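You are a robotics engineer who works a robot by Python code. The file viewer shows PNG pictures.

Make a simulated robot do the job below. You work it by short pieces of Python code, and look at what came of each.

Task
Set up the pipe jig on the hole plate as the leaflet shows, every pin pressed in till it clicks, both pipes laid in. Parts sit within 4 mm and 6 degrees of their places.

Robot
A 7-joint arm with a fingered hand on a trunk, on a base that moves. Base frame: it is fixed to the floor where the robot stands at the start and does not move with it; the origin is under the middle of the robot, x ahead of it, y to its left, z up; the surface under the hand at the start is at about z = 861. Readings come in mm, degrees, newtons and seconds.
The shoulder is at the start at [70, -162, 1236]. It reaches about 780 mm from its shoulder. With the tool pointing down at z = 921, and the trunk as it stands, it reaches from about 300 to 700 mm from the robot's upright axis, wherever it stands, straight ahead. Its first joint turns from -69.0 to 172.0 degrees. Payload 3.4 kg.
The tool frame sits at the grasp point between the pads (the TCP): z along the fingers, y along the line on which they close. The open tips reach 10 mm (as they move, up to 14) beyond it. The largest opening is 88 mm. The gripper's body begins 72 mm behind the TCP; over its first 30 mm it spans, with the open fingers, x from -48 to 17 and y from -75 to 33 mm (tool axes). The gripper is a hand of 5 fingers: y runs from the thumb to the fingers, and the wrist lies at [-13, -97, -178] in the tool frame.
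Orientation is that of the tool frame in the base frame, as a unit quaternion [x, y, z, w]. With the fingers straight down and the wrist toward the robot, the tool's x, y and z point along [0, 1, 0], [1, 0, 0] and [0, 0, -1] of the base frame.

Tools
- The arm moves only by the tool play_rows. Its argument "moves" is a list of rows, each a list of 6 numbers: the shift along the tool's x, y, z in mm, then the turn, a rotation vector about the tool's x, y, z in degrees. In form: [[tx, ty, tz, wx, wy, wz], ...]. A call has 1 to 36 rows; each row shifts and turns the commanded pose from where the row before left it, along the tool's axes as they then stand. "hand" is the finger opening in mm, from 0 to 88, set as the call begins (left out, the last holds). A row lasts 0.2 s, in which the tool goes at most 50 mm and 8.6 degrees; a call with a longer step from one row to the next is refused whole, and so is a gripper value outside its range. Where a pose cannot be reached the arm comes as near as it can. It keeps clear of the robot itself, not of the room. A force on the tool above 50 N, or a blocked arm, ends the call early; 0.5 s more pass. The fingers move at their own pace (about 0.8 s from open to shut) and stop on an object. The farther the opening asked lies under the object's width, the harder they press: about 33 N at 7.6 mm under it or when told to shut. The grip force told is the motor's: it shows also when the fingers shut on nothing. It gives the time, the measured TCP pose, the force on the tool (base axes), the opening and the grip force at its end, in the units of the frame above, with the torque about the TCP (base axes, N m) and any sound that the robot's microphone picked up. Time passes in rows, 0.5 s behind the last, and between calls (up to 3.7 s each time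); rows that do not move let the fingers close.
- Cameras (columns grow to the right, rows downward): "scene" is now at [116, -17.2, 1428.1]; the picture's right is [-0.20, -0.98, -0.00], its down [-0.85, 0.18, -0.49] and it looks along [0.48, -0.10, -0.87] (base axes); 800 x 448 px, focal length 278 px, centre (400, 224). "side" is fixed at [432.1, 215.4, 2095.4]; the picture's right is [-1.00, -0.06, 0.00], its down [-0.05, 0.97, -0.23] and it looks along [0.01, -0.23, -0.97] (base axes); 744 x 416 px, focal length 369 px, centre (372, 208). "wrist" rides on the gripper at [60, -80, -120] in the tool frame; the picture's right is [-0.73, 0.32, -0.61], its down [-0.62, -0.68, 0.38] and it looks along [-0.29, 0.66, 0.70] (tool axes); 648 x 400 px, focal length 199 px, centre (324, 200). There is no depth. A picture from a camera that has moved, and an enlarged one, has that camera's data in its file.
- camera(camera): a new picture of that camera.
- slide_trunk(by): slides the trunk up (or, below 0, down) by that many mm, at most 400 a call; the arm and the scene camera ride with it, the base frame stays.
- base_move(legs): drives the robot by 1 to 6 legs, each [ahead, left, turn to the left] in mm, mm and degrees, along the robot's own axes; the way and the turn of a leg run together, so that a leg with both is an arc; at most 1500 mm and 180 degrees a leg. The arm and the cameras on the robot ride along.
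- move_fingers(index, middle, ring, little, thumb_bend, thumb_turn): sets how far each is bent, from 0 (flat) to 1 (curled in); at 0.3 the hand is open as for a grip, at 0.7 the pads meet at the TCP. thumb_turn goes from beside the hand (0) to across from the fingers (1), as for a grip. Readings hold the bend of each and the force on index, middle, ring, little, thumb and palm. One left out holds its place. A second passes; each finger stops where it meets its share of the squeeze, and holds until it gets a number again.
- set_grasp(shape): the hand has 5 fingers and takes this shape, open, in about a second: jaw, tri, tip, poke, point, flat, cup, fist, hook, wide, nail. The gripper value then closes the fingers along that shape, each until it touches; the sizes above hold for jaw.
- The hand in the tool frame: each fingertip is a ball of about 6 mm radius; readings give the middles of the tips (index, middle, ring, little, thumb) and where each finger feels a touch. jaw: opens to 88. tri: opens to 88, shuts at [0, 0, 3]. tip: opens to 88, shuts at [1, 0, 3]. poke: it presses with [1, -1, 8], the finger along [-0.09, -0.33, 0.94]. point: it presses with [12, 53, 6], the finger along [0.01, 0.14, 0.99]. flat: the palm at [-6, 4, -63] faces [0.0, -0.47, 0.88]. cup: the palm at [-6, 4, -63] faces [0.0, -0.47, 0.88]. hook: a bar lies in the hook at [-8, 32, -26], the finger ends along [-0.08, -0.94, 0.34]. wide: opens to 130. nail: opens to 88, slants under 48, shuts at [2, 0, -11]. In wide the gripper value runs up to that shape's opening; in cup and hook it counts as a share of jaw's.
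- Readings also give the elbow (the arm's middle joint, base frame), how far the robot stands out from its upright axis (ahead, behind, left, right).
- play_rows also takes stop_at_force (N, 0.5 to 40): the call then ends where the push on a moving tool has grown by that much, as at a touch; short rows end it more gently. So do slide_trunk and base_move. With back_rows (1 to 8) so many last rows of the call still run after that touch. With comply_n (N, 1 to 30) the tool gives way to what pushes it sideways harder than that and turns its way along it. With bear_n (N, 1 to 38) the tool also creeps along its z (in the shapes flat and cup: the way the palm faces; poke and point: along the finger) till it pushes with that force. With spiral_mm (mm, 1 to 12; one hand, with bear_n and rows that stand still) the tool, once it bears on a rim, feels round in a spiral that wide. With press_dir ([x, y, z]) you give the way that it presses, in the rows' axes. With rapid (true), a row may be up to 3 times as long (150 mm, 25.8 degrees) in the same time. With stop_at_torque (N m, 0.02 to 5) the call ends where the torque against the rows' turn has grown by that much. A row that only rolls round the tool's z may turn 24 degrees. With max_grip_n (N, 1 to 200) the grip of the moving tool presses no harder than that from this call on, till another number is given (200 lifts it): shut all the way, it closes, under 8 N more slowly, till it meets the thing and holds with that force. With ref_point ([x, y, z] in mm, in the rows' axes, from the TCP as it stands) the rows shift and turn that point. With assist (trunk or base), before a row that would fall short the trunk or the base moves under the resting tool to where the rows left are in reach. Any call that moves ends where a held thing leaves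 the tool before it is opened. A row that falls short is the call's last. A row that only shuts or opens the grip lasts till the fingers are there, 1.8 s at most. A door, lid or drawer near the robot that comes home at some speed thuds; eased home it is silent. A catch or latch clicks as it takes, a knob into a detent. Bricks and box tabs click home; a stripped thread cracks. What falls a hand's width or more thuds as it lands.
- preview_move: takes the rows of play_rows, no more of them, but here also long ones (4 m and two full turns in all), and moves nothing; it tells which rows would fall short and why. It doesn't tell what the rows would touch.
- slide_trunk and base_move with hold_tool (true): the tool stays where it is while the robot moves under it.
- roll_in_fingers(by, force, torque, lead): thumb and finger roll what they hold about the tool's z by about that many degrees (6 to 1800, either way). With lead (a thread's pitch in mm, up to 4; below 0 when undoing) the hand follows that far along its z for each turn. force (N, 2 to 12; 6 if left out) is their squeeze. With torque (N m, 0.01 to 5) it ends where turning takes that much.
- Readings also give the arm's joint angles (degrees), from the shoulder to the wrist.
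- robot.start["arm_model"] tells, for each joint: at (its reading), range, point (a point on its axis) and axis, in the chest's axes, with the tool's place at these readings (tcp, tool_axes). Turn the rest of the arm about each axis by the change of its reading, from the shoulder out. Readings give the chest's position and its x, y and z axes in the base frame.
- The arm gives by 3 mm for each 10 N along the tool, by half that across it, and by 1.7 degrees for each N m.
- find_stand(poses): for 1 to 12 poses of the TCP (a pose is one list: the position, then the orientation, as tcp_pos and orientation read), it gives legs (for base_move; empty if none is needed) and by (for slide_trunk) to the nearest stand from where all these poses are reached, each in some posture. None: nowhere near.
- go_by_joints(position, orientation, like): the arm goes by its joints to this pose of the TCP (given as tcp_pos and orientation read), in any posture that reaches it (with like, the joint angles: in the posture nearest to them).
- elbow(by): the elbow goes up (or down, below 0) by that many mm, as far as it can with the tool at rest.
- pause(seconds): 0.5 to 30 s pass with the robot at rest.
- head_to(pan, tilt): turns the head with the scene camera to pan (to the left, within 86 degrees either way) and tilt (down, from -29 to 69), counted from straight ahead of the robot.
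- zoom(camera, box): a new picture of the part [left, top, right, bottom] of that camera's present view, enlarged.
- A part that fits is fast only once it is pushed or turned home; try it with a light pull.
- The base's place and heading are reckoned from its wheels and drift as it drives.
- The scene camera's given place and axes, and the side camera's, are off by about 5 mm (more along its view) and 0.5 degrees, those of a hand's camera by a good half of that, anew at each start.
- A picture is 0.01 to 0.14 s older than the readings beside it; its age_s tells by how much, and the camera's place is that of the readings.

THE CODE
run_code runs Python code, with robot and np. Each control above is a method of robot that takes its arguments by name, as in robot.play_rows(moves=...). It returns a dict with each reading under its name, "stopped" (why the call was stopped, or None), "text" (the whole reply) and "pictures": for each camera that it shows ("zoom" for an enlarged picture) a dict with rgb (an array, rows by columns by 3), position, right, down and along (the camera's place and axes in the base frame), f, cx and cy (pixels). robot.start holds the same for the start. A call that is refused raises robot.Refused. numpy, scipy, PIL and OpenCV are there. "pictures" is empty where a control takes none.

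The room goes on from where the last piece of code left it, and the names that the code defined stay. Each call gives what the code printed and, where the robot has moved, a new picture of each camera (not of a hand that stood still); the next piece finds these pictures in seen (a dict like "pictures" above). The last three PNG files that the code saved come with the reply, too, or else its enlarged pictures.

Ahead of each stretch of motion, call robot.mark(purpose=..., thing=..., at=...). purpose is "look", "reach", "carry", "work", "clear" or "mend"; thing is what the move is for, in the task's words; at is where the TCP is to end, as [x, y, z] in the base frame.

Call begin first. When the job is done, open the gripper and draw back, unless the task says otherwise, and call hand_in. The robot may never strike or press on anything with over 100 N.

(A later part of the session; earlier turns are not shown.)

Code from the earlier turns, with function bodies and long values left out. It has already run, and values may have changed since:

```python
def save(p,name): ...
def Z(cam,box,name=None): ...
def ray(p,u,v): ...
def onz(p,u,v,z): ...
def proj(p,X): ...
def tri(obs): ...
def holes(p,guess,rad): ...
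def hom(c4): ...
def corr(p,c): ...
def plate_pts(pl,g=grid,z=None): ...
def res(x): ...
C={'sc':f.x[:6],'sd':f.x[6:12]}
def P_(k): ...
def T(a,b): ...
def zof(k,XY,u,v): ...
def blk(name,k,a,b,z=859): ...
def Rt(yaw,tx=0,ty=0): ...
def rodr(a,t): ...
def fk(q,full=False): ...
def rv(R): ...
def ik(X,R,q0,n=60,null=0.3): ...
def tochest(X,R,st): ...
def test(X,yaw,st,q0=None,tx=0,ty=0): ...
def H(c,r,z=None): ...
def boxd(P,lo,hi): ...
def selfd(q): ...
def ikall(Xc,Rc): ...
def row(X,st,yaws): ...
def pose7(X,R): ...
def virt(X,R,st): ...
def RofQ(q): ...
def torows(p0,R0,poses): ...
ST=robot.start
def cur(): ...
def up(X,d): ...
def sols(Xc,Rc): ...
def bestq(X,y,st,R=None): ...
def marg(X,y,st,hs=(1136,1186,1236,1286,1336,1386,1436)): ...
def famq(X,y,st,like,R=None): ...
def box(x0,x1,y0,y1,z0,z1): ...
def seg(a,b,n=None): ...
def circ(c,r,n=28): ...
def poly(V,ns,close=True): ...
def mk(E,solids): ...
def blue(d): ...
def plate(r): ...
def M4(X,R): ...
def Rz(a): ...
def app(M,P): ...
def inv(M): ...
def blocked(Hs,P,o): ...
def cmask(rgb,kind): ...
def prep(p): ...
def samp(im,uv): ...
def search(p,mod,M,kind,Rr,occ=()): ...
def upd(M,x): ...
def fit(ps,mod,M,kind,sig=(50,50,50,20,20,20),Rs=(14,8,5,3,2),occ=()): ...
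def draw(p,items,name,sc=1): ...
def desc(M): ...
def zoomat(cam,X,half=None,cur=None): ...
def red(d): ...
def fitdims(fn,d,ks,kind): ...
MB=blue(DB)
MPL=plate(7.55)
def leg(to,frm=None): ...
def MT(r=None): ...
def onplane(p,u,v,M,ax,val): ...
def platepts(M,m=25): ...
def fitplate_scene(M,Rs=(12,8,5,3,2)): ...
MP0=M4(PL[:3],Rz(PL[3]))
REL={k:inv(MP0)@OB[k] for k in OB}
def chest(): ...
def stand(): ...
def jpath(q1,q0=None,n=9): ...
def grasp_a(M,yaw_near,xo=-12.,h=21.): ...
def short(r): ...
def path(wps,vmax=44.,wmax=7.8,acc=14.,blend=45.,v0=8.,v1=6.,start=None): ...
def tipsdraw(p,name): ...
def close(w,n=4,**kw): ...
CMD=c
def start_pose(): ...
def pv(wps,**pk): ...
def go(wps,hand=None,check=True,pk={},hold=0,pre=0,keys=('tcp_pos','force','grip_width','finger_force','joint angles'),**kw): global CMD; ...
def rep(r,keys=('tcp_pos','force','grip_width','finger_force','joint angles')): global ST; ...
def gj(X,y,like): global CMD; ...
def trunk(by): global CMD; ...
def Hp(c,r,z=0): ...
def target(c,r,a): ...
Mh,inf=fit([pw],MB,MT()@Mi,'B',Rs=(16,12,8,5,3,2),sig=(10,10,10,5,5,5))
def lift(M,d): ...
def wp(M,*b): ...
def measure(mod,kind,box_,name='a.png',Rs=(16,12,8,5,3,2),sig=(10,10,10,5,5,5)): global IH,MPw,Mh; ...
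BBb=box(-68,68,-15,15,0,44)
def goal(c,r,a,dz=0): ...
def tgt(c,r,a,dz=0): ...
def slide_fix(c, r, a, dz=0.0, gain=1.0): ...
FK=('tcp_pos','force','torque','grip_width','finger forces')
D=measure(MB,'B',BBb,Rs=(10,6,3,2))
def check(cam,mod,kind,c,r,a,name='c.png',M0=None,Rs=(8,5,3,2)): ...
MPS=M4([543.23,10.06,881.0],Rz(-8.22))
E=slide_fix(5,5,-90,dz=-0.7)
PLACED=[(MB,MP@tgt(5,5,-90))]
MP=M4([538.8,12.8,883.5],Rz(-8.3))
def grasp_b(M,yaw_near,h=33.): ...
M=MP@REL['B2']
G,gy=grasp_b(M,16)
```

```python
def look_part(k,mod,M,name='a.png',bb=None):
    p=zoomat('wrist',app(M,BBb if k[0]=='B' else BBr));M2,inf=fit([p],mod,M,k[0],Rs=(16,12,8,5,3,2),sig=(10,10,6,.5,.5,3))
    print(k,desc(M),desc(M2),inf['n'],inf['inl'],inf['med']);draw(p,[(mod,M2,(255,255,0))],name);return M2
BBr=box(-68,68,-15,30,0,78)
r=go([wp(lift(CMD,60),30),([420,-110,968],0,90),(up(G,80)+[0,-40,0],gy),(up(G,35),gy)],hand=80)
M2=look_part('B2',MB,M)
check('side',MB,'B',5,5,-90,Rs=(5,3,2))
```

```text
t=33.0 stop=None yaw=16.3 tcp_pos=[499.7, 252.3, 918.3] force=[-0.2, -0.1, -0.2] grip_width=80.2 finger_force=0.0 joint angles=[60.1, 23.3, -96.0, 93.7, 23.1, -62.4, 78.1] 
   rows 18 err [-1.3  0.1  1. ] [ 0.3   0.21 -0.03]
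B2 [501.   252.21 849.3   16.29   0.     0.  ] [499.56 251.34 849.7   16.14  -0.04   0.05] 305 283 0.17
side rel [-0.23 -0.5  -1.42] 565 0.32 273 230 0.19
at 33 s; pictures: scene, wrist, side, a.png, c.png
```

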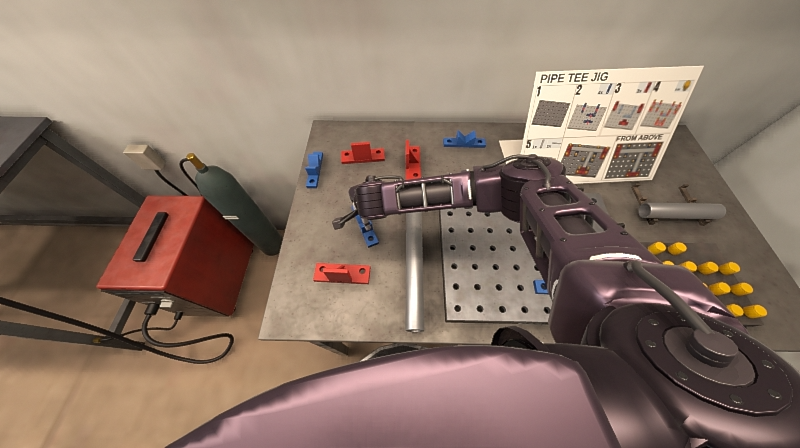

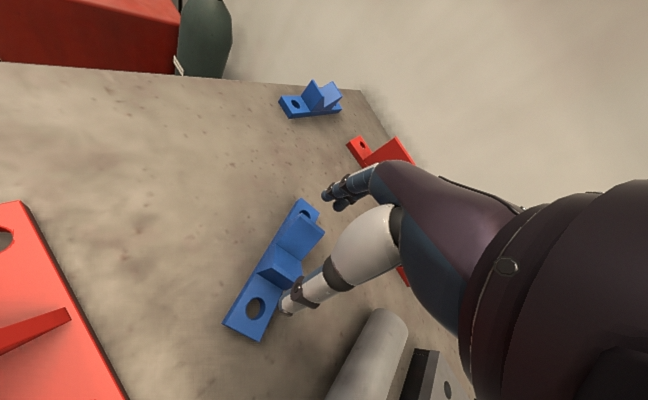

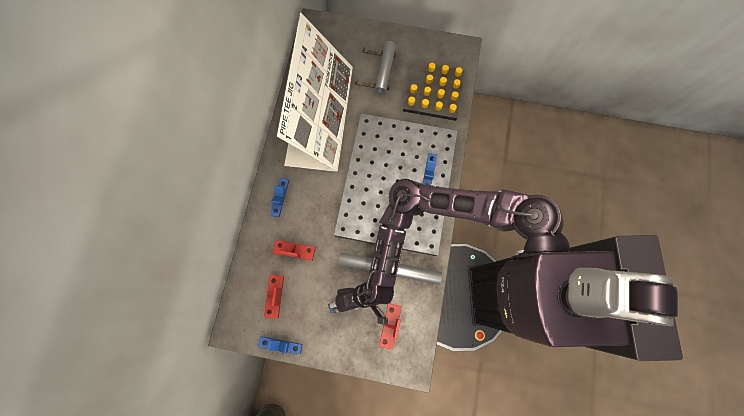

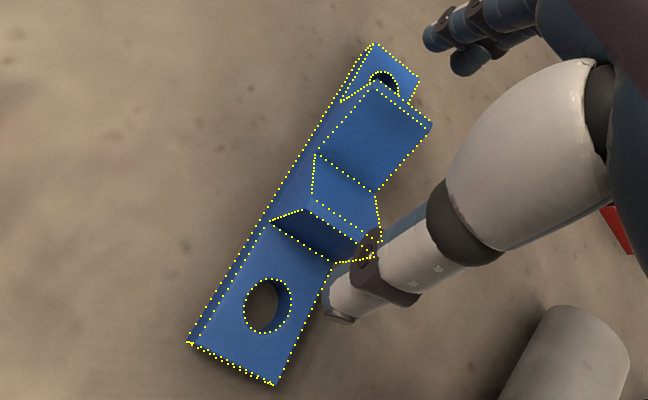

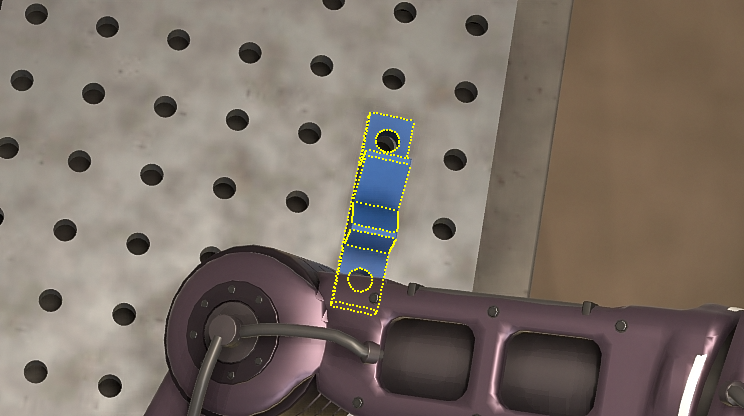

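```python
M=M4([500.3,251.8,849.4],Rz(16.2));G,gy=grasp_b(M,16,31)
r=go([(G,gy)],pk=dict(vmax=18,acc=7,v0=6,v1=3))
r=close(0,1)
if r['finger_force']>20 and r['grip_width']>40:
    IH=inv(CMD)@M;E=target(2,1,0)@inv(IH)
    robot.mark(purpose='carry',thing='blue V block',at=E[:3,3].tolist())
    r=go([wp(lift(CMD,85),35),wp(lift(E,55),35),wp(lift(E,12))],pk=dict(vmax=38,acc=10,v1=4),keys=FK)
    D=measure(MB,'B',BBb);print('rel',desc(inv(tgt(2,1,0))@D),'in hand',desc(IH))
```

```text
t=34.5 stop=None yaw=16.3 tcp_pos=[499.9, 253.2, 882.5] force=[0.2, 0.5, -0.4] grip_width=80.2 finger_force=0.0 joint angles=[56.6, 21.2, -97.4, 87.2, 19.5, -57.6, 79.3] 
   rows 5 err [-0.4  1.4  2.1] [0.3  0.21 0.06]
t=36.4 stop=None yaw=16.5 tcp_pos=[499.5, 253.4, 882.4] force=[0.3, 0.1, 0.7] grip_width=43.2 finger_force=32.8 finger forces=[15.5, 15.6, 0.0, 0.0, 31.5, 0.0] fingertips=[[6.8, 31.0, 3.7], [-7.4, 32.0, 3.1], [-21.2, -6.1, -49.7], [-30.0, -5.7, -54.8], [-0.1, -30.4, 3.1]] {'mean force': [0.09, -0.15, -0.02], 'touch': [[7.3, 29.4, 4.0], [-8.0, 29.5, 3.1], None, None, [0.1, -27.1, 3.3]]}
t=40.0 stop=None yaw=-8.2 tcp_pos=[474.1, -79.3, 927.4] force=[-0.8, -0.9, -6.5] torque=[0.01, 0.03, 0.02] grip_width=39.8 finger forces=[16.4, 16.3, 0.0, 0.0, 32.8, 0.1] 
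   rows 16 err [-0.8 -0.4  0.9] [0.17 0.15 0.11]
part [472.95 -78.28 893.31  -8.46  -0.54   0.12] 250 232 0.24
plate [538.58  14.07 882.83  -8.49  -0.03   0.25] 336 316 0.17
rel [-1.26 -0.98 10.94  0.03 -0.51 -0.13] in hand [   0.37   -2.01   33.19   90.16    0.54 -179.88]
at 40 s; pictures: scene, wrist, side, a.png, b.png
```

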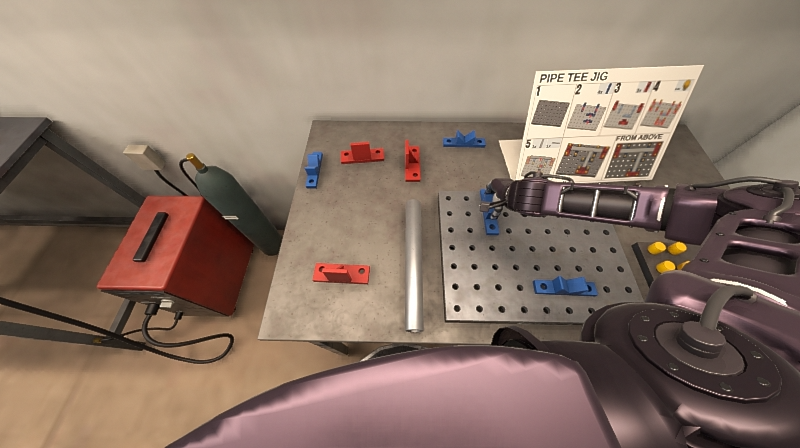

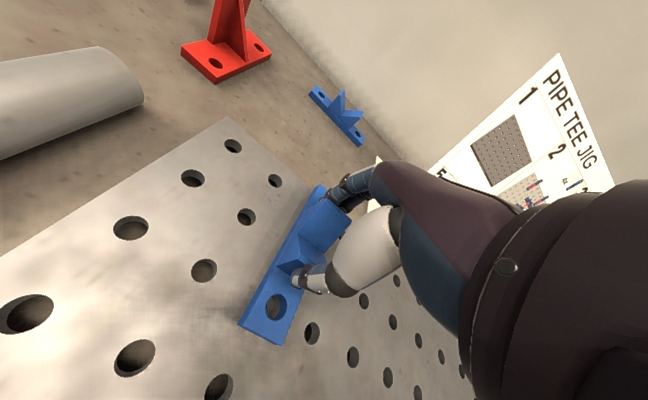

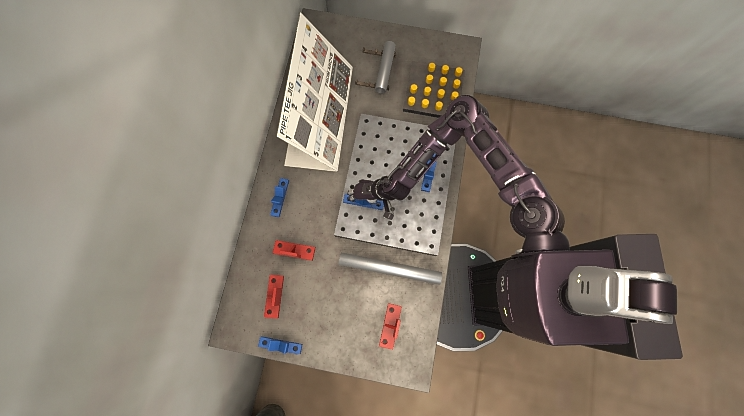

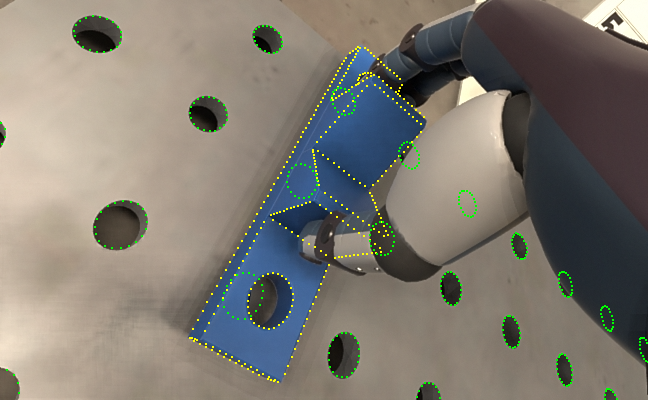

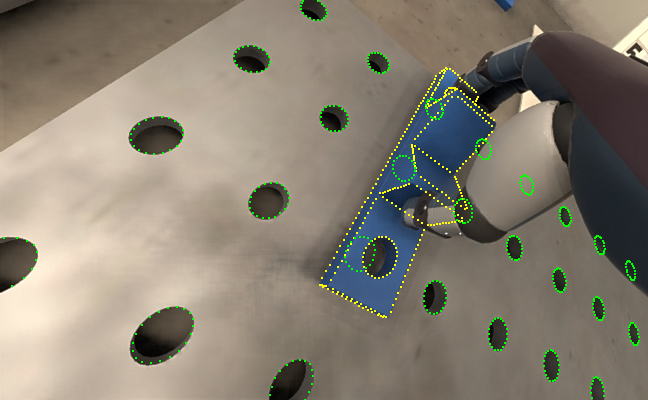

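```python
def setdown(mod,kind,bb,c,r_,a,dz=-1.8):
    E=goal(c,r_,a,0)
    go([wp(lift(E,3),2),wp(lift(E,dz))],pk=dict(vmax=5,wmax=3,acc=2,v0=4,v1=1.5),keys=FK)
    D=measure(mod,kind,bb,Rs=(10,6,3,2));e=desc(inv(tgt(c,r_,a))@D);print('rel',e);return e
e=setdown(MB,'B',BBb,2,1,0)
def holeerr(e): return max(np.hypot(e[0],e[1]+s*50*np.radians(e[3])) for s in (-1,1))
print(holeerr(e))
if holeerr(e)<0.8 and ST['force'][2]>-4:
    robot.mark(purpose='clear',thing='blue V block',at=up(CMD[:3,3],60).tolist())
    r=close(78,1);check('side',MB,'B',2,1,0)
```

```text
t=41.3 stop=None yaw=-8.1 tcp_pos=[476.8, -78.8, 916.0] force=[-0.4, -0.3, -1.1] torque=[0.03, -0.03, 0.0] grip_width=39.8 finger forces=[16.7, 16.4, 0.1, 0.0, 33.2, 0.0] 
   rows 5 err [ 0.2 -0.6  2.3] [0.09 0.06 0.22]
part [476.4  -79.26 883.46  -8.46  -0.09   0.15] 258 241 0.22
plate [539.03  12.53 883.57  -8.46  -0.04   0.21] 286 259 0.18
rel [ 1.55 -0.    0.3  -0.   -0.05 -0.06]
1.5482871115813865
at 41 s; pictures: scene, wrist, side, a.png, b.png
```

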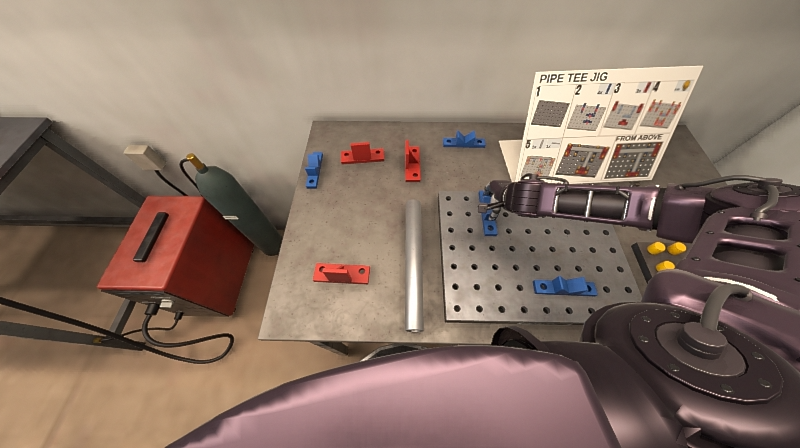

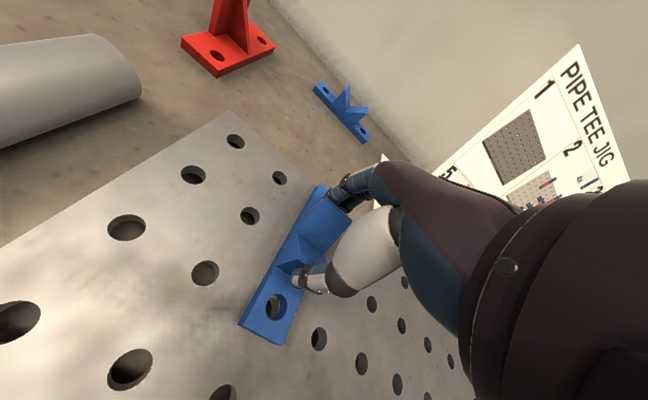

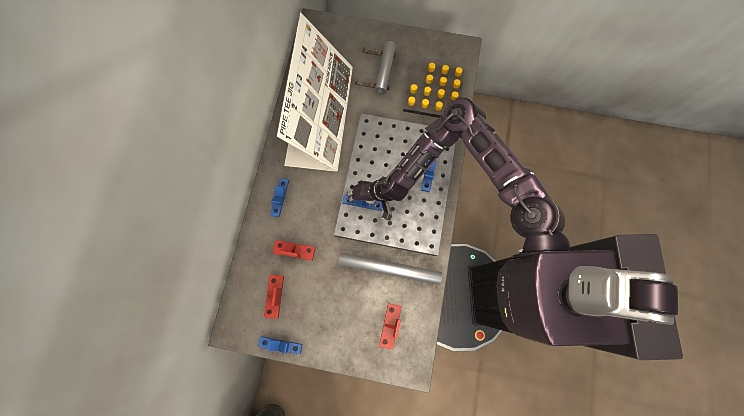

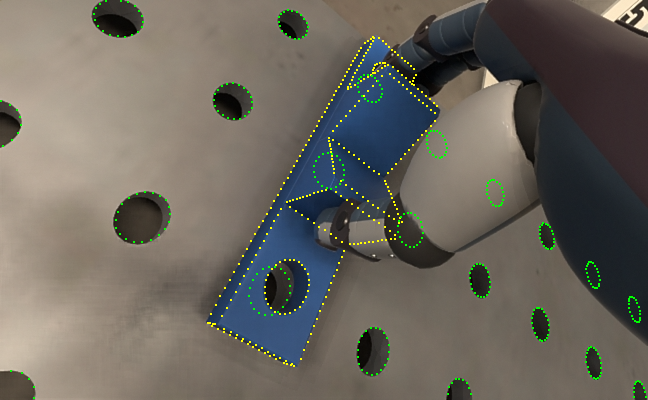

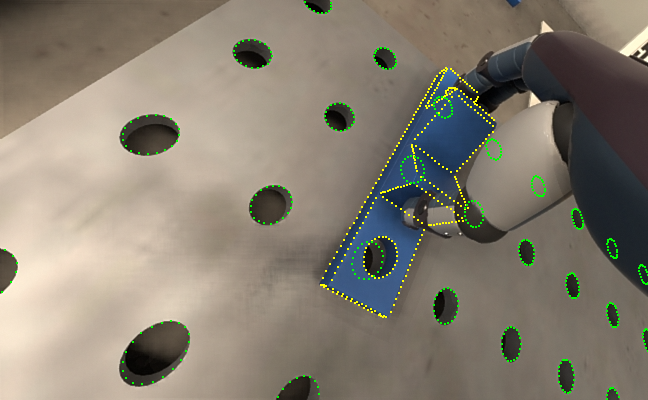

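```python
def nudge(mod,kind,bb,c,r_,a,gain=1.1,dz=0):
    go([wp(slide_fix(c,r_,a,dz,gain))],pk=dict(vmax=2,wmax=1,acc=1,v0=1.5,v1=1),keys=FK)
    D=measure(mod,kind,bb,Rs=(10,6,3,2));e=desc(inv(tgt(c,r_,a))@D);print('rel',e,'hole err',holeerr(e));return e
e=nudge(MB,'B',BBb,2,1,0)
if holeerr(e)<0.9:
    robot.mark(purpose='clear',thing='blue V block',at=up(CMD[:3,3],60).tolist())
    r=close(78,1);check('side',MB,'B',2,1,0)
```

```text
t=41.8 stop=None yaw=-8.1 tcp_pos=[475.3, -77.3, 915.5] force=[1.6, -0.2, -2.4] torque=[0.01, -0.01, -0.02] grip_width=39.8 finger forces=[17.3, 17.2, 0.0, 0.0, 32.9, 0.0] 
   rows 2 err [0.4 0.7 1.8] [0.09 0.06 0.21]
part [476.02 -78.68 882.58  -8.42  -0.16   0.17] 265 244 0.22
plate [539.91  12.83 882.81  -8.45  -0.12   0.24] 294 268 0.2
rel [ 0.25  0.1   0.28  0.03 -0.03 -0.06] hole err 0.281306601177877
t=43.7 stop=None yaw=-8.1 tcp_pos=[475.9, -77.3, 916.4] force=[-0.2, 0.6, 0.2] grip_width=80.3 finger_force=0.0 finger forces=[0.0, 0.1, 0.0, 0.0, 0.1, 0.0] fingertips=[[7.8, 45.5, 3.6], [-7.1, 46.1, 4.3], [-21.2, -5.8, -48.4], [-30.7, -7.1, -51.7], [-0.2, -45.2, 1.3]] {'mean force': [-0.04, 0.24, -0.84]}
side rel [-0.16 -0.03 -0.06] 336 0.48 210 202 0.15
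at 44 s; pictures: scene, wrist, side, a.png, b.png, c.png
```

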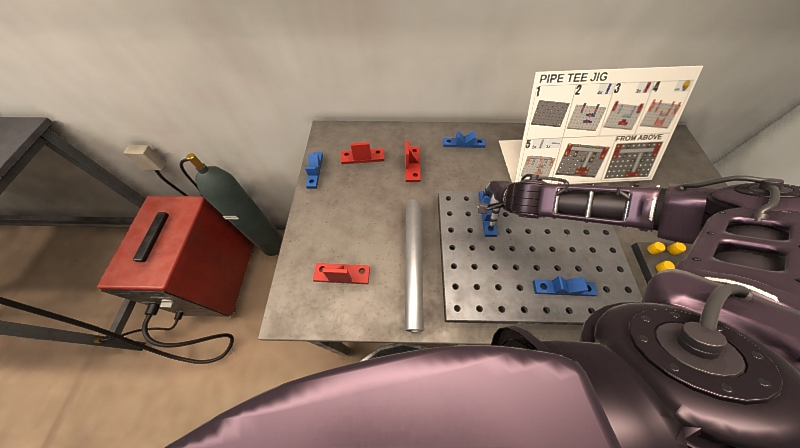

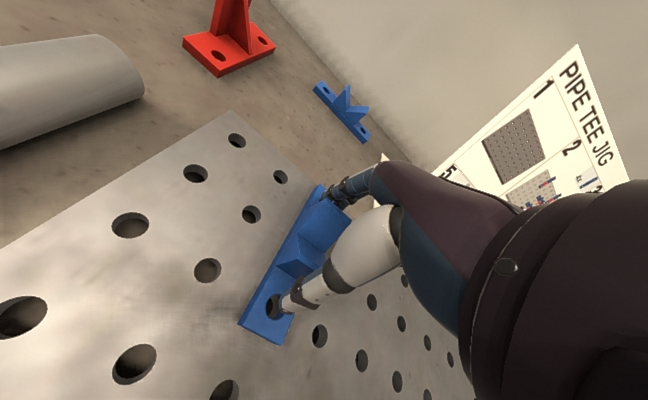

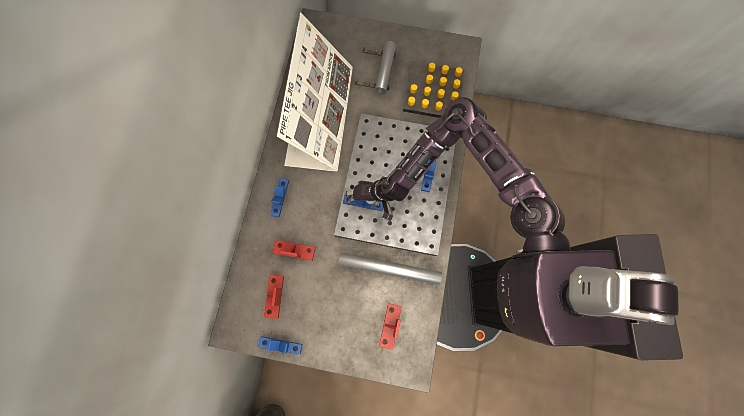

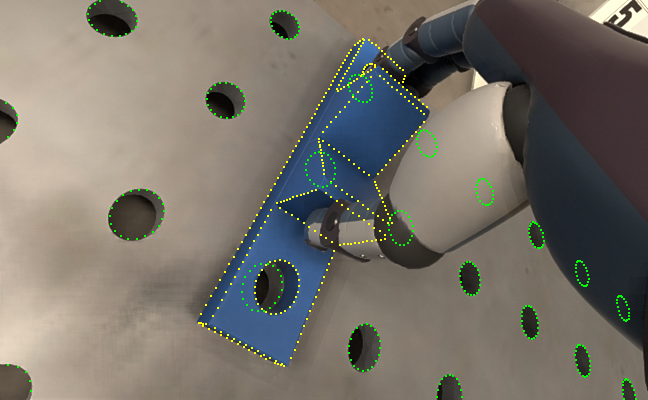

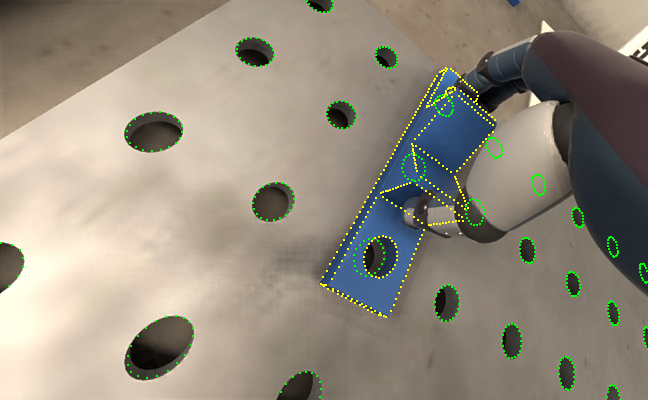

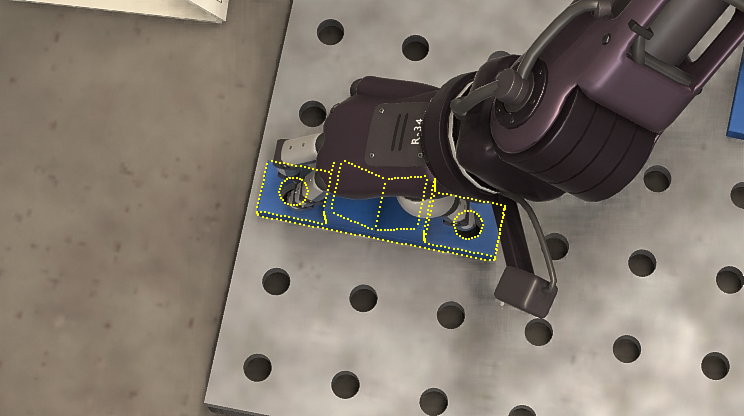

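```python
PLACED.append((MB,MP@tgt(2,1,0)))
MP=M4([539.0,13.0,883.3],Rz(-8.35))
def fam1(X,R,st,lo=-147,hi=147):
    s=sols(*tochest(X,R,st))
    if s is None: return -99,None
    m=s[1].copy();m[(s[0][:,2]<lo)|(s[0][:,2]>hi)|(s[0][:,5]>0)]=-99;i=np.argmax(m);return m[i],s[0][i]
W=lambda k,l=(0,0,0): app(MP@REL[k],l)
tests={'B3':(W('B3',(0,0,31)),Rt(-7)),'61':(Hp(6,1,31),Rt(-8)),'B4':(W('B4',(0,0,16)),Rt(-9,0,-12)),'53':(Hp(5,3,16),Rt(-8,0,-12)),'R2':(W('R2',(0,26,61)),Rt(-1)),'81':(Hp(7.48,1,61),Rt(-98)),'R3':(W('R3',(0,26,61)),Rt(83))}
print(list(tests))
for s in [(85,180,25),(95,170,22),(70,190,25),(100,165,28),(80,185,20)]:
    for h in (1220,1260,1300):
        print(s,h,np.array([min(fam1(up(X,dz),R,(*s,h),hi=0 if k!='81' else 147)[0] for dz in (0,60)) for k,(X,R) in tests.items()]).round(0))
for k,(X,R) in tests.items(): print(k,famq(X,0,(85,180,25,1260),None,R))
```

```text
['B3', '61', 'B4', '53', 'R2', '81', 'R3']
(85, 180, 25) 1220 [20. 19. 33.  6. 23. 38. 28.]
(85, 180, 25) 1260 [22. 23. 37.  9. 24. 34. 29.]
(85, 180, 25) 1300 [ 3. 13. 34. 14. 26. 32. 31.]
(95, 170, 22) 1220 [20. 17. 31.  2. 22. 33. 29.]
(95, 170, 22) 1260 [16. 21. 36.  6. 24. 35. 32.]
(95, 170, 22) 1300 [-99.  15.  38.  11.  26.  33.  32.]
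(70, 190, 25) 1220 [22. 20. 35.  8. 24. 39. 24.]
(70, 190, 25) 1260 [20. 23. 36. 12. 26. 35. 26.]
(70, 190, 25) 1300 [-99.  17.  24.  16.  29.  33.  26.]
(100, 165, 28) 1220 [19. 19. 31.  3. 21. 33. 30.]
(100, 165, 28) 1260 [20. 18. 35.  7. 22. 32. 33.]
(100, 165, 28) 1300 [19. 12. 39. 12. 23. 29. 34.]
(80, 185, 20) 1220 [22. 19. 33.  5. 24. 39. 25.]
(80, 185, 20) 1260 [ 6. 23. 37.  9. 26. 36. 28.]
(80, 185, 20) 1300 [-99.  18.  26.  13.  29.  34.  28.]
B3   24 [  76.66    2.82 -118.12   39.39   61.04  -54.72   91.87] |    6 [ 51.56  -5.31 -26.55  39.39 -13.71 -67.63  59.23] |   --
61   -- |   -- |   20 [ 127.8    65.21  114.08  102.45  -63.88  -59.12 -151.86]
B4   44 [ 64.58  62.14 -99.63  59.31  49.17 -37.09  60.08] |   29 [ 30.34  53.23 -29.86  59.31  29.35 -52.34  34.1 ] |   33 [ 70.28  10.2  110.12  59.31 -51.81 -34.16 -64.42]
53   -- |   -- |   17 [-46.96   0.81  68.22 127.39  44.2  -63.3  -19.26]
R2   28 [  83.56   35.25 -116.01   76.38   47.77  -53.21   92.98] |    7 [ 35.44  -5.17  13.41  76.38 -20.91 -73.8   13.17] |    4 [ 96.09 -19.   142.81  76.38 -59.21 -13.45 -68.64]
81   -- |   -- |   34 [ 70.04  31.24 111.75 100.21 -60.32 -46.81 -17.89]
R3   30 [ 68.45  57.37 -91.57  60.81 128.67 -50.78 -75.4 ] |    7 [ 39.44  46.78 -28.14  60.81  86.51 -73.82 -67.23] |    7 [  91.8    13.3   139.96   60.81  -88.76  -72.34 -136.12]
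at 44 s; pictures: none, as the robot has not moved
```

```python
def Mst(s): return M4([s[0],s[1],0],Rz(s[2]))
def basemove(to,**kw):
    global CMD
    c0=chest();r=rep(robot.base_move(legs=[leg(to)],**kw),('tcp_pos','force','grip_width','robot x, y, heading','chest position'))
    CMD=MT();return r
F=(75,186,24)
M=MP@REL['B3'];G,gy=grasp_b(M,-7,31)
dzT=1255-ST['chest position'][2]
pre=Mst(ST['robot x, y, heading'])@inv(Mst(F))@M4(up(G,45-dzT),Rt(gy));print(pre[:3,3])
robot.mark(purpose='reach',thing='blue V block',at=G.tolist())
r=go([wp(lift(CMD,70),30),wp(pre)])
r=basemove(F)
MPS,p=fitplate_scene(MPS)
```

```text
[676.77 186.55 998.  ]
t=46.8 stop=None yaw=-26.7 tcp_pos=[675.7, 187.3, 998.8] force=[-0.5, 0.4, -0.5] grip_width=80.3 finger_force=0.1 joint angles=[71.9, 6.9, -85.4, 45.8, 37.9, -69.9, 81.2] 
   rows 13 err [-1.1  0.7  0.8] [0.   0.   0.07]
t=48.6 stop=None yaw=-8.2 tcp_pos=[719.4, 385.7, 997.6] force=[-0.1, 0.2, 0.0] grip_width=80.3 robot x, y, heading=[74.0, 186.1, 23.2] chest position=[78.9, 184.7, 1326.9] 
plate [545.29   7.58 878.59  -8.37  -0.04   0.29] 256 199 0.4
at 49 s; pictures: scene, wrist, side, 234_zoom.png
```

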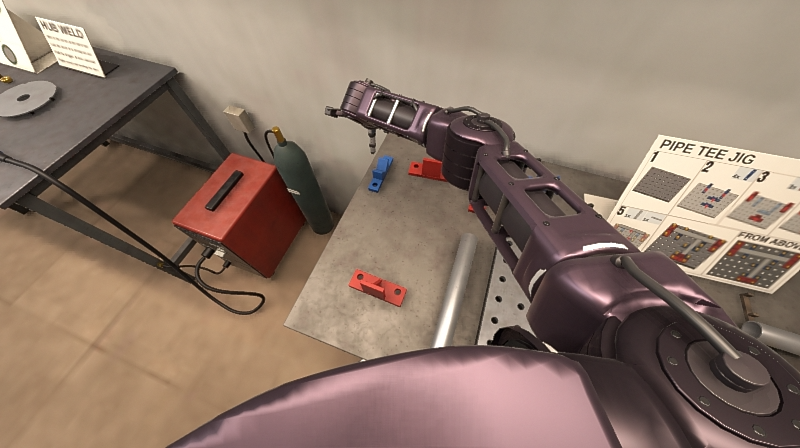

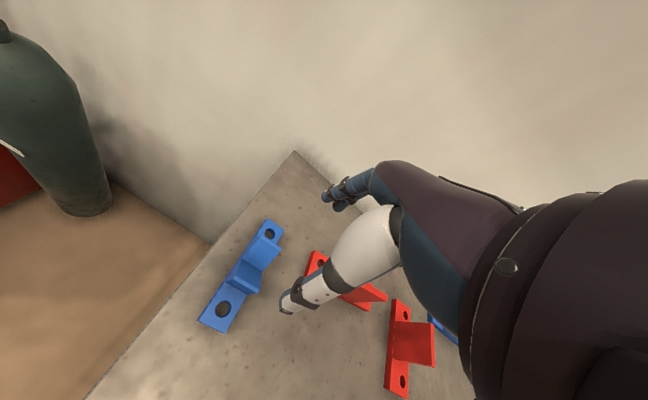

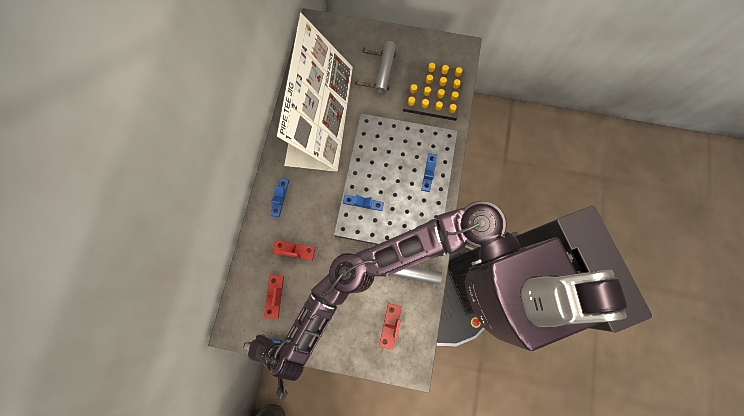

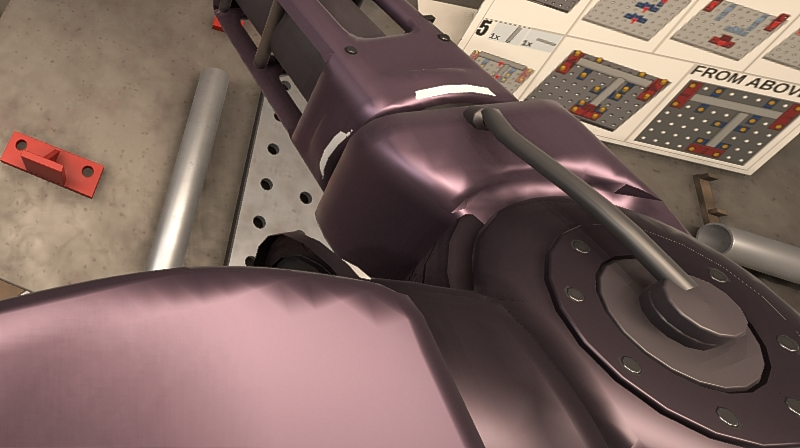

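```python
STAND=2
r=trunk(-72)
M2=look_part('B3',MB,M)
G,gy=grasp_b(M2,-7,31);G[2]=880.0
E=Hp(6,1,31)
print(short(pv([(up(G,15),gy),(G,gy)])))
print(short(pv([(up(G,90)+[-20,-10,0],gy),([570,60,985],-8),(up(E,70),-8),(E,-8)])))
```

```text
t=50.1 stop=None yaw=-8.2 tcp_pos=[720.1, 383.2, 926.2] force=[0.4, -0.2, 0.5] grip_width=80.3 finger_force=0.1 chest position=[76.4, 185.5, 1259.0] 
B3 [715.82 392.64 849.1   -7.33   0.     0.  ] [718.29 389.3  847.95  -7.58  -0.11   0.01] 326 293 0.18
every row is in reach
every row is in reach
at 50 s; pictures: scene, wrist, side, a.png
```

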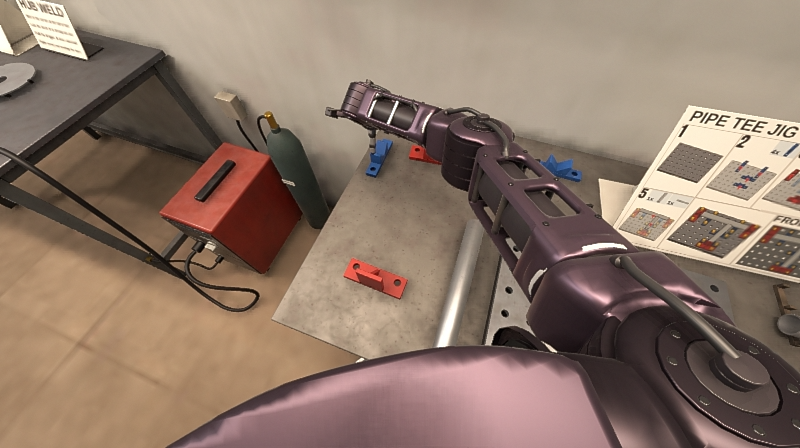

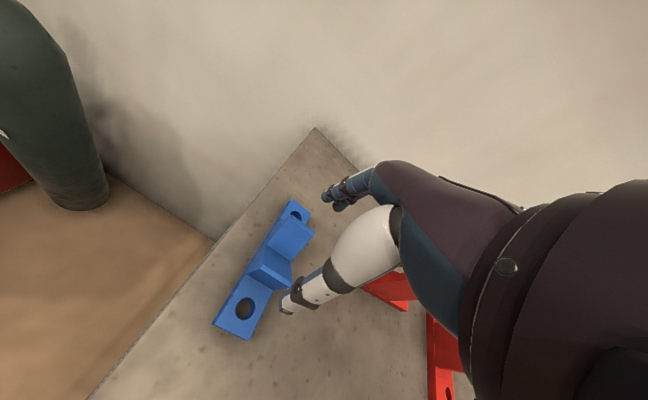

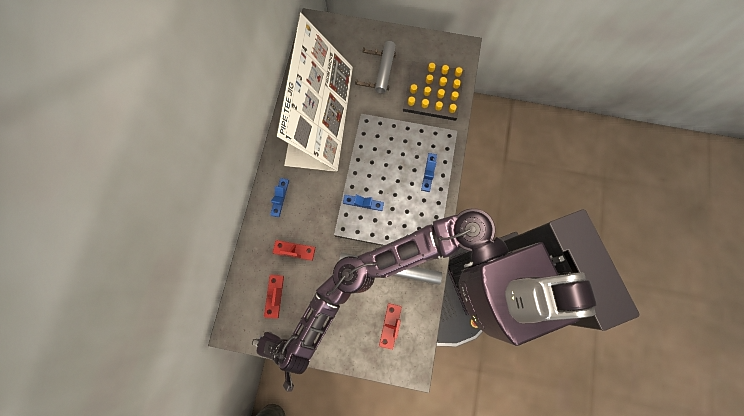

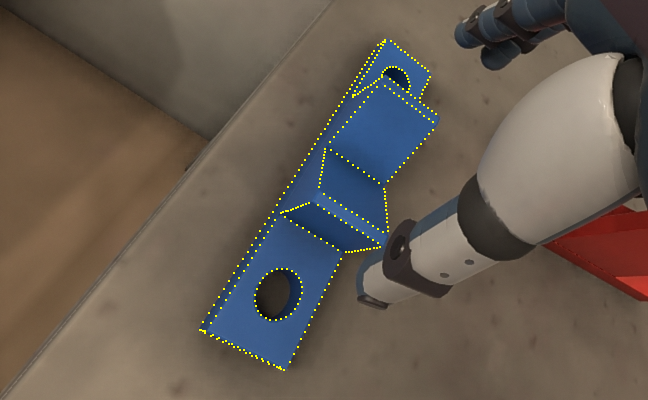

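```python
CMD[:3,3]=(CMD[:3,3]+np.array(ST['tcp_pos']))/2
r=go([(up(G,15),gy,12),(G,gy)],pk=dict(vmax=18,acc=7,v0=6,v1=3))
r=close(0,1)
if r['finger_force']>20 and r['grip_width']>35:
    M=M4([*M2[:2,3],849.],Rz(desc(M2)[3]));IH=inv(CMD)@M
    MP=M4([540.5,10.5,883.0],Rz(-8.55));E=target(6,1,0)@inv(IH)
    robot.mark(purpose='carry',thing='blue V block',at=E[:3,3].tolist())
    r=go([(up(G,100)+[-15,-5,0],gy,40),([575,60,988],-8,100),wp(lift(E,72),35),wp(lift(E,12))],pk=dict(vmax=42,acc=10,v1=4))
    PLACED=[(MB,MP@tgt(5,5,-90)),(MB,MP@tgt(2,1,0))]
    D=measure(MB,'B',BBb);print('rel',desc(inv(tgt(6,1,0))@D),'in hand',desc(IH))
```

```text
t=51.7 stop=None yaw=-7.5 tcp_pos=[719.5, 389.8, 881.4] force=[0.0, -0.7, 0.4] grip_width=80.3 finger_force=0.2 joint angles=[67.5, 0.0, -85.3, 30.7, 36.1, -60.4, 78.4] 
   rows 6 err [1.2 0.5 1.4] [-0.08  0.09  0.04]
t=53.4 stop=None yaw=-7.5 tcp_pos=[719.5, 390.2, 881.4] force=[0.0, 0.8, -0.7] grip_width=54.8 finger_force=29.1 finger forces=[0.9, 0.2, 0.1, 0.0, 0.8, 0.0] fingertips=[[7.0, 32.7, 3.9], [-7.4, 33.3, 3.1], [-21.1, -5.7, -47.3], [-30.7, -7.1, -51.7], [0.5, -33.6, 2.8]] {'mean force': [0.04, 0.1, -0.01], 'touch': [[6.8, 27.8, 2.9], None, None, None, [0.0, -28.6, 3.7]]}
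t=59.6 stop=None yaw=-8.4 tcp_pos=[446.7, -279.5, 926.1] force=[-1.0, 0.8, -5.6] grip_width=39.0 finger_force=33.2 joint angles=[87.0, 130.6, -121.7, 103.9, 71.2, -20.0, 16.0] 
   rows 25 err [ 0.2 -0.8  0.1] [-0.09 -0.07  0.2 ]
part [ 446.19 -280.36  893.32   -7.53   -0.67    0.26] 256 234 0.29
plate [540.96   9.41 883.22  -8.78  -0.09   0.15] 222 203 0.28
rel [ 0.57 -0.81 10.98  1.25 -0.58  0.11] in hand [  -1.65   -0.02   32.68   88.98    0.67 -179.74]
at 60 s; pictures: scene, wrist, side, a.png, b.png
```

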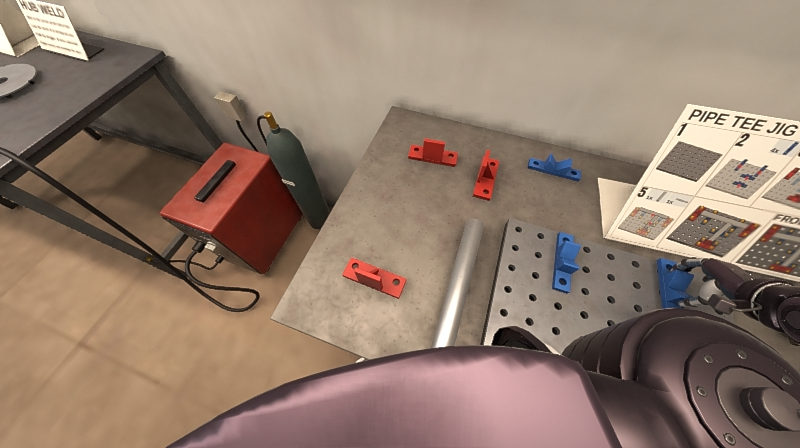

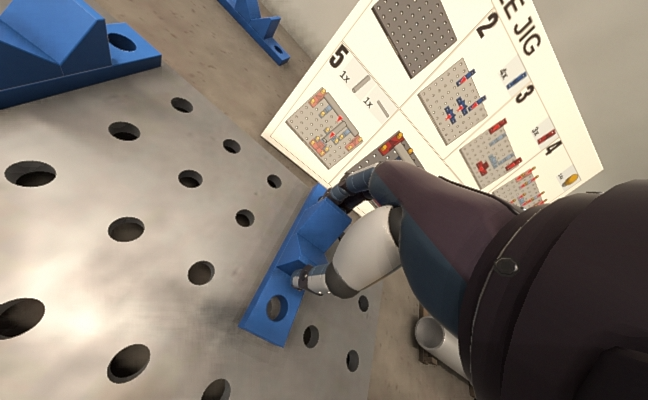

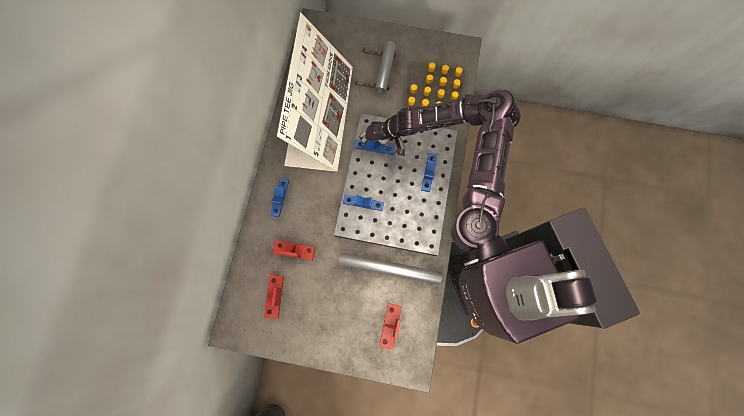

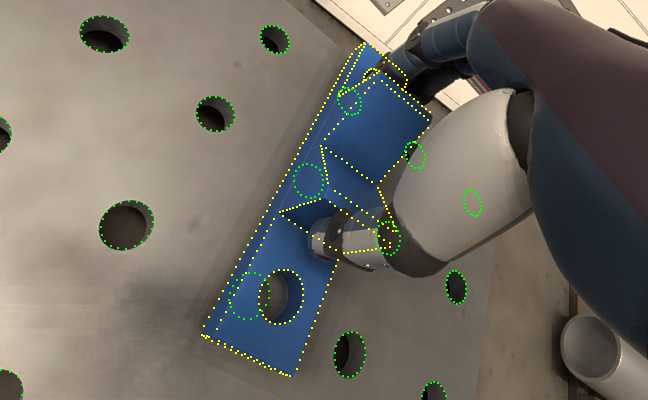

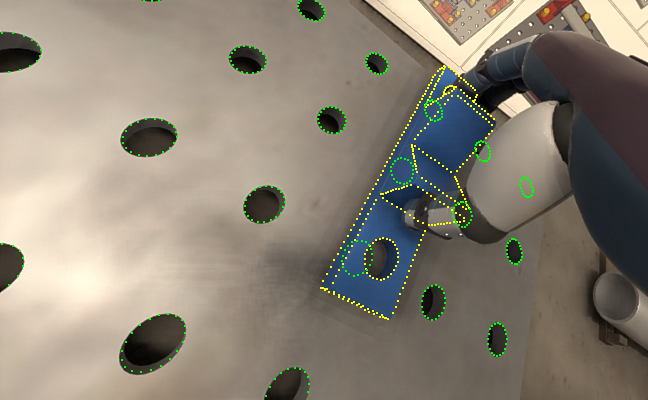

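```python
def place_finish(mod,kind,bb,c,r_,a,w,thing,tol=0.9):
    e=setdown(mod,kind,bb,c,r_,a);print('hole err',holeerr(e))
    if holeerr(e)>tol: e=nudge(mod,kind,bb,c,r_,a,gain=1.0)
    if holeerr(e)<1.2 and ST['force'][2]>-4.5:
        robot.mark(purpose='clear',thing=thing,at=up(CMD[:3,3],60).tolist())
        close(w,1);check('side',mod,kind,c,r_,a);return True
    return False
print(place_finish(MB,'B',BBb,6,1,0,76,'blue V block'))
```

```text
t=61.0 stop=None yaw=-9.8 tcp_pos=[447.5, -278.5, 914.5] force=[-0.1, -0.5, -2.6] torque=[-0.03, 0.01, 0.0] grip_width=39.0 finger forces=[16.8, 16.3, 0.1, 0.1, 32.3, 0.0] 
   rows 5 err [ 1.1 -0.7  1.3] [ 0.19 -0.45 -0.02]
part [ 446.75 -279.1   883.39   -9.99   -0.19   -0.02] 265 249 0.25
plate [539.9    9.09 883.61  -8.69  -0.07   0.1 ] 208 184 0.29
rel [ 1.47  1.04  0.36 -1.3  -0.13 -0.12]
hole err 2.6284263818877944
t=62.0 stop=None yaw=-8.3 tcp_pos=[444.1, -280.0, 915.1] force=[0.0, 0.1, -4.1] torque=[-0.03, -0.07, 0.0] grip_width=39.0 finger forces=[16.6, 15.9, 0.0, 0.0, 32.3, 0.0] 
   rows 3 err [-0.7 -1.4  1.9] [ 0.23 -0.12  0.22]
part [ 443.81 -280.95  882.63   -8.69   -0.34   -0.17] 267 249 0.24
plate [540.52   8.49 882.96  -8.69  -0.14   0.1 ] 214 190 0.3
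rel [-1.9  -0.72  0.33 -0.   -0.21 -0.27] hole err 2.0341690122286815
False
at 62 s; pictures: scene, wrist, side, a.png, b.png
```

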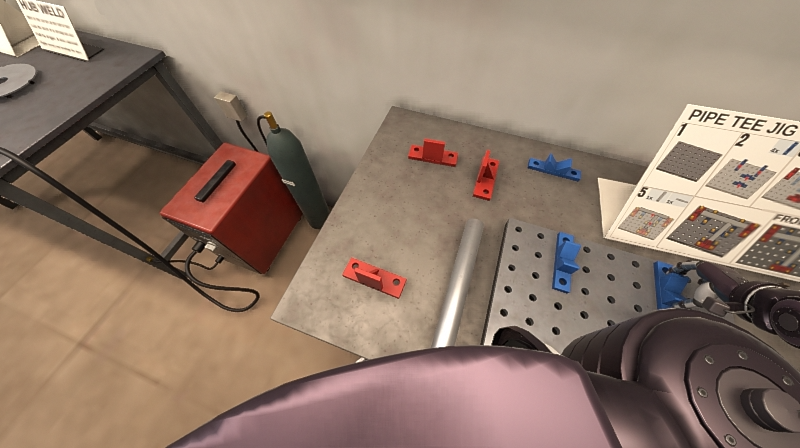

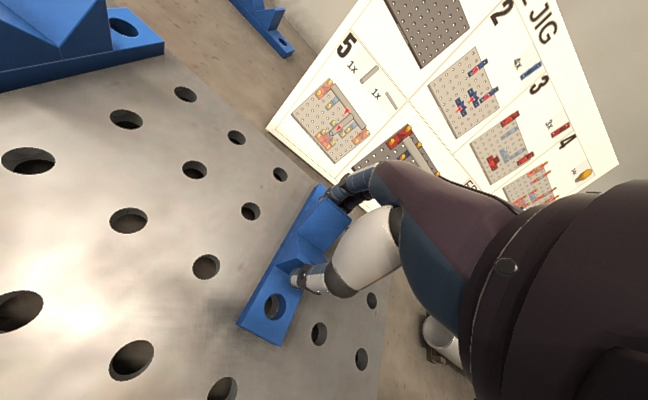

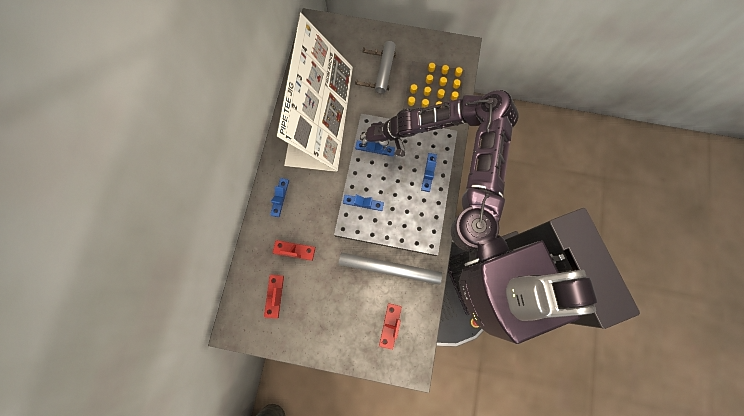

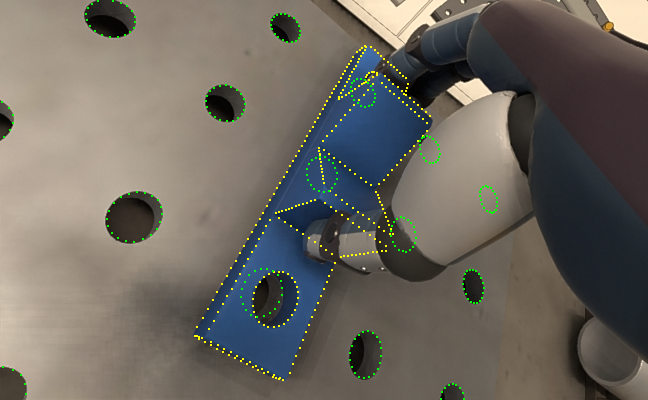

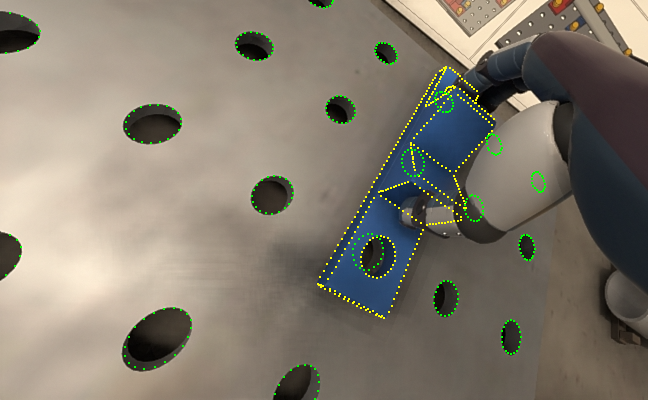

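```python
def nudge(mod,kind,bb,c,r_,a,gain=1.0,dz=0,lim=None):
    E=slide_fix(c,r_,a,dz,gain)
    if lim:
        d=E[:3,3]-CMD[:3,3];E[:3,3]=CMD[:3,3]+d*min(1,lim/np.linalg.norm(d))
    go([wp(E)],pk=dict(vmax=2,wmax=1,acc=1,v0=1.5,v1=1),keys=FK)
    D=measure(mod,kind,bb,Rs=(10,6,3,2));e=desc(inv(tgt(c,r_,a))@D);print('rel',e,'hole err',holeerr(e));return e
e=nudge(MB,'B',BBb,6,1,0,gain=0.85,dz=-0.4)
if holeerr(e)<1.1:
    robot.mark(purpose='clear',thing='blue V block',at=up(CMD[:3,3],60).tolist())
    close(76,1);check('side',MB,'B',6,1,0)
```

```text
t=62.6 stop=None yaw=-8.3 tcp_pos=[447.6, -279.5, 915.6] force=[-0.5, -1.2, -2.6] torque=[-0.03, -0.02, 0.01] grip_width=38.7 finger forces=[16.0, 15.6, 0.1, 0.0, 32.5, 0.0] 
   rows 2 err [ 1.1 -1.2  2.8] [ 0.14 -0.2   0.22]
part [ 445.98 -278.92  883.61   -8.81   -0.24   -0.05] 271 246 0.28
plate [541.07   9.83 883.92  -8.78  -0.05   0.11] 210 189 0.3
rel [ 0.08  0.12  0.34 -0.04 -0.19 -0.16] hole err 0.1731520724238203
t=63.9 stop=None yaw=-8.3 tcp_pos=[447.9, -279.0, 915.1] force=[-0.3, 0.4, 0.1] grip_width=77.8 finger_force=0.0 finger forces=[0.1, 0.0, 0.0, 0.0, 0.1, 0.0] fingertips=[[7.1, 43.9, 3.6], [-6.2, 44.2, 2.9], [-21.2, -5.5, -48.9], [-30.9, -6.2, -54.1], [0.5, -45.8, 2.9]] {'mean force': [-0.22, -0.27, -0.35]}
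side rel [ 0.29  0.02 -0.14] 329 0.42 260 252 0.19
at 64 s; pictures: scene, wrist, side, a.png, b.png, c.png
```

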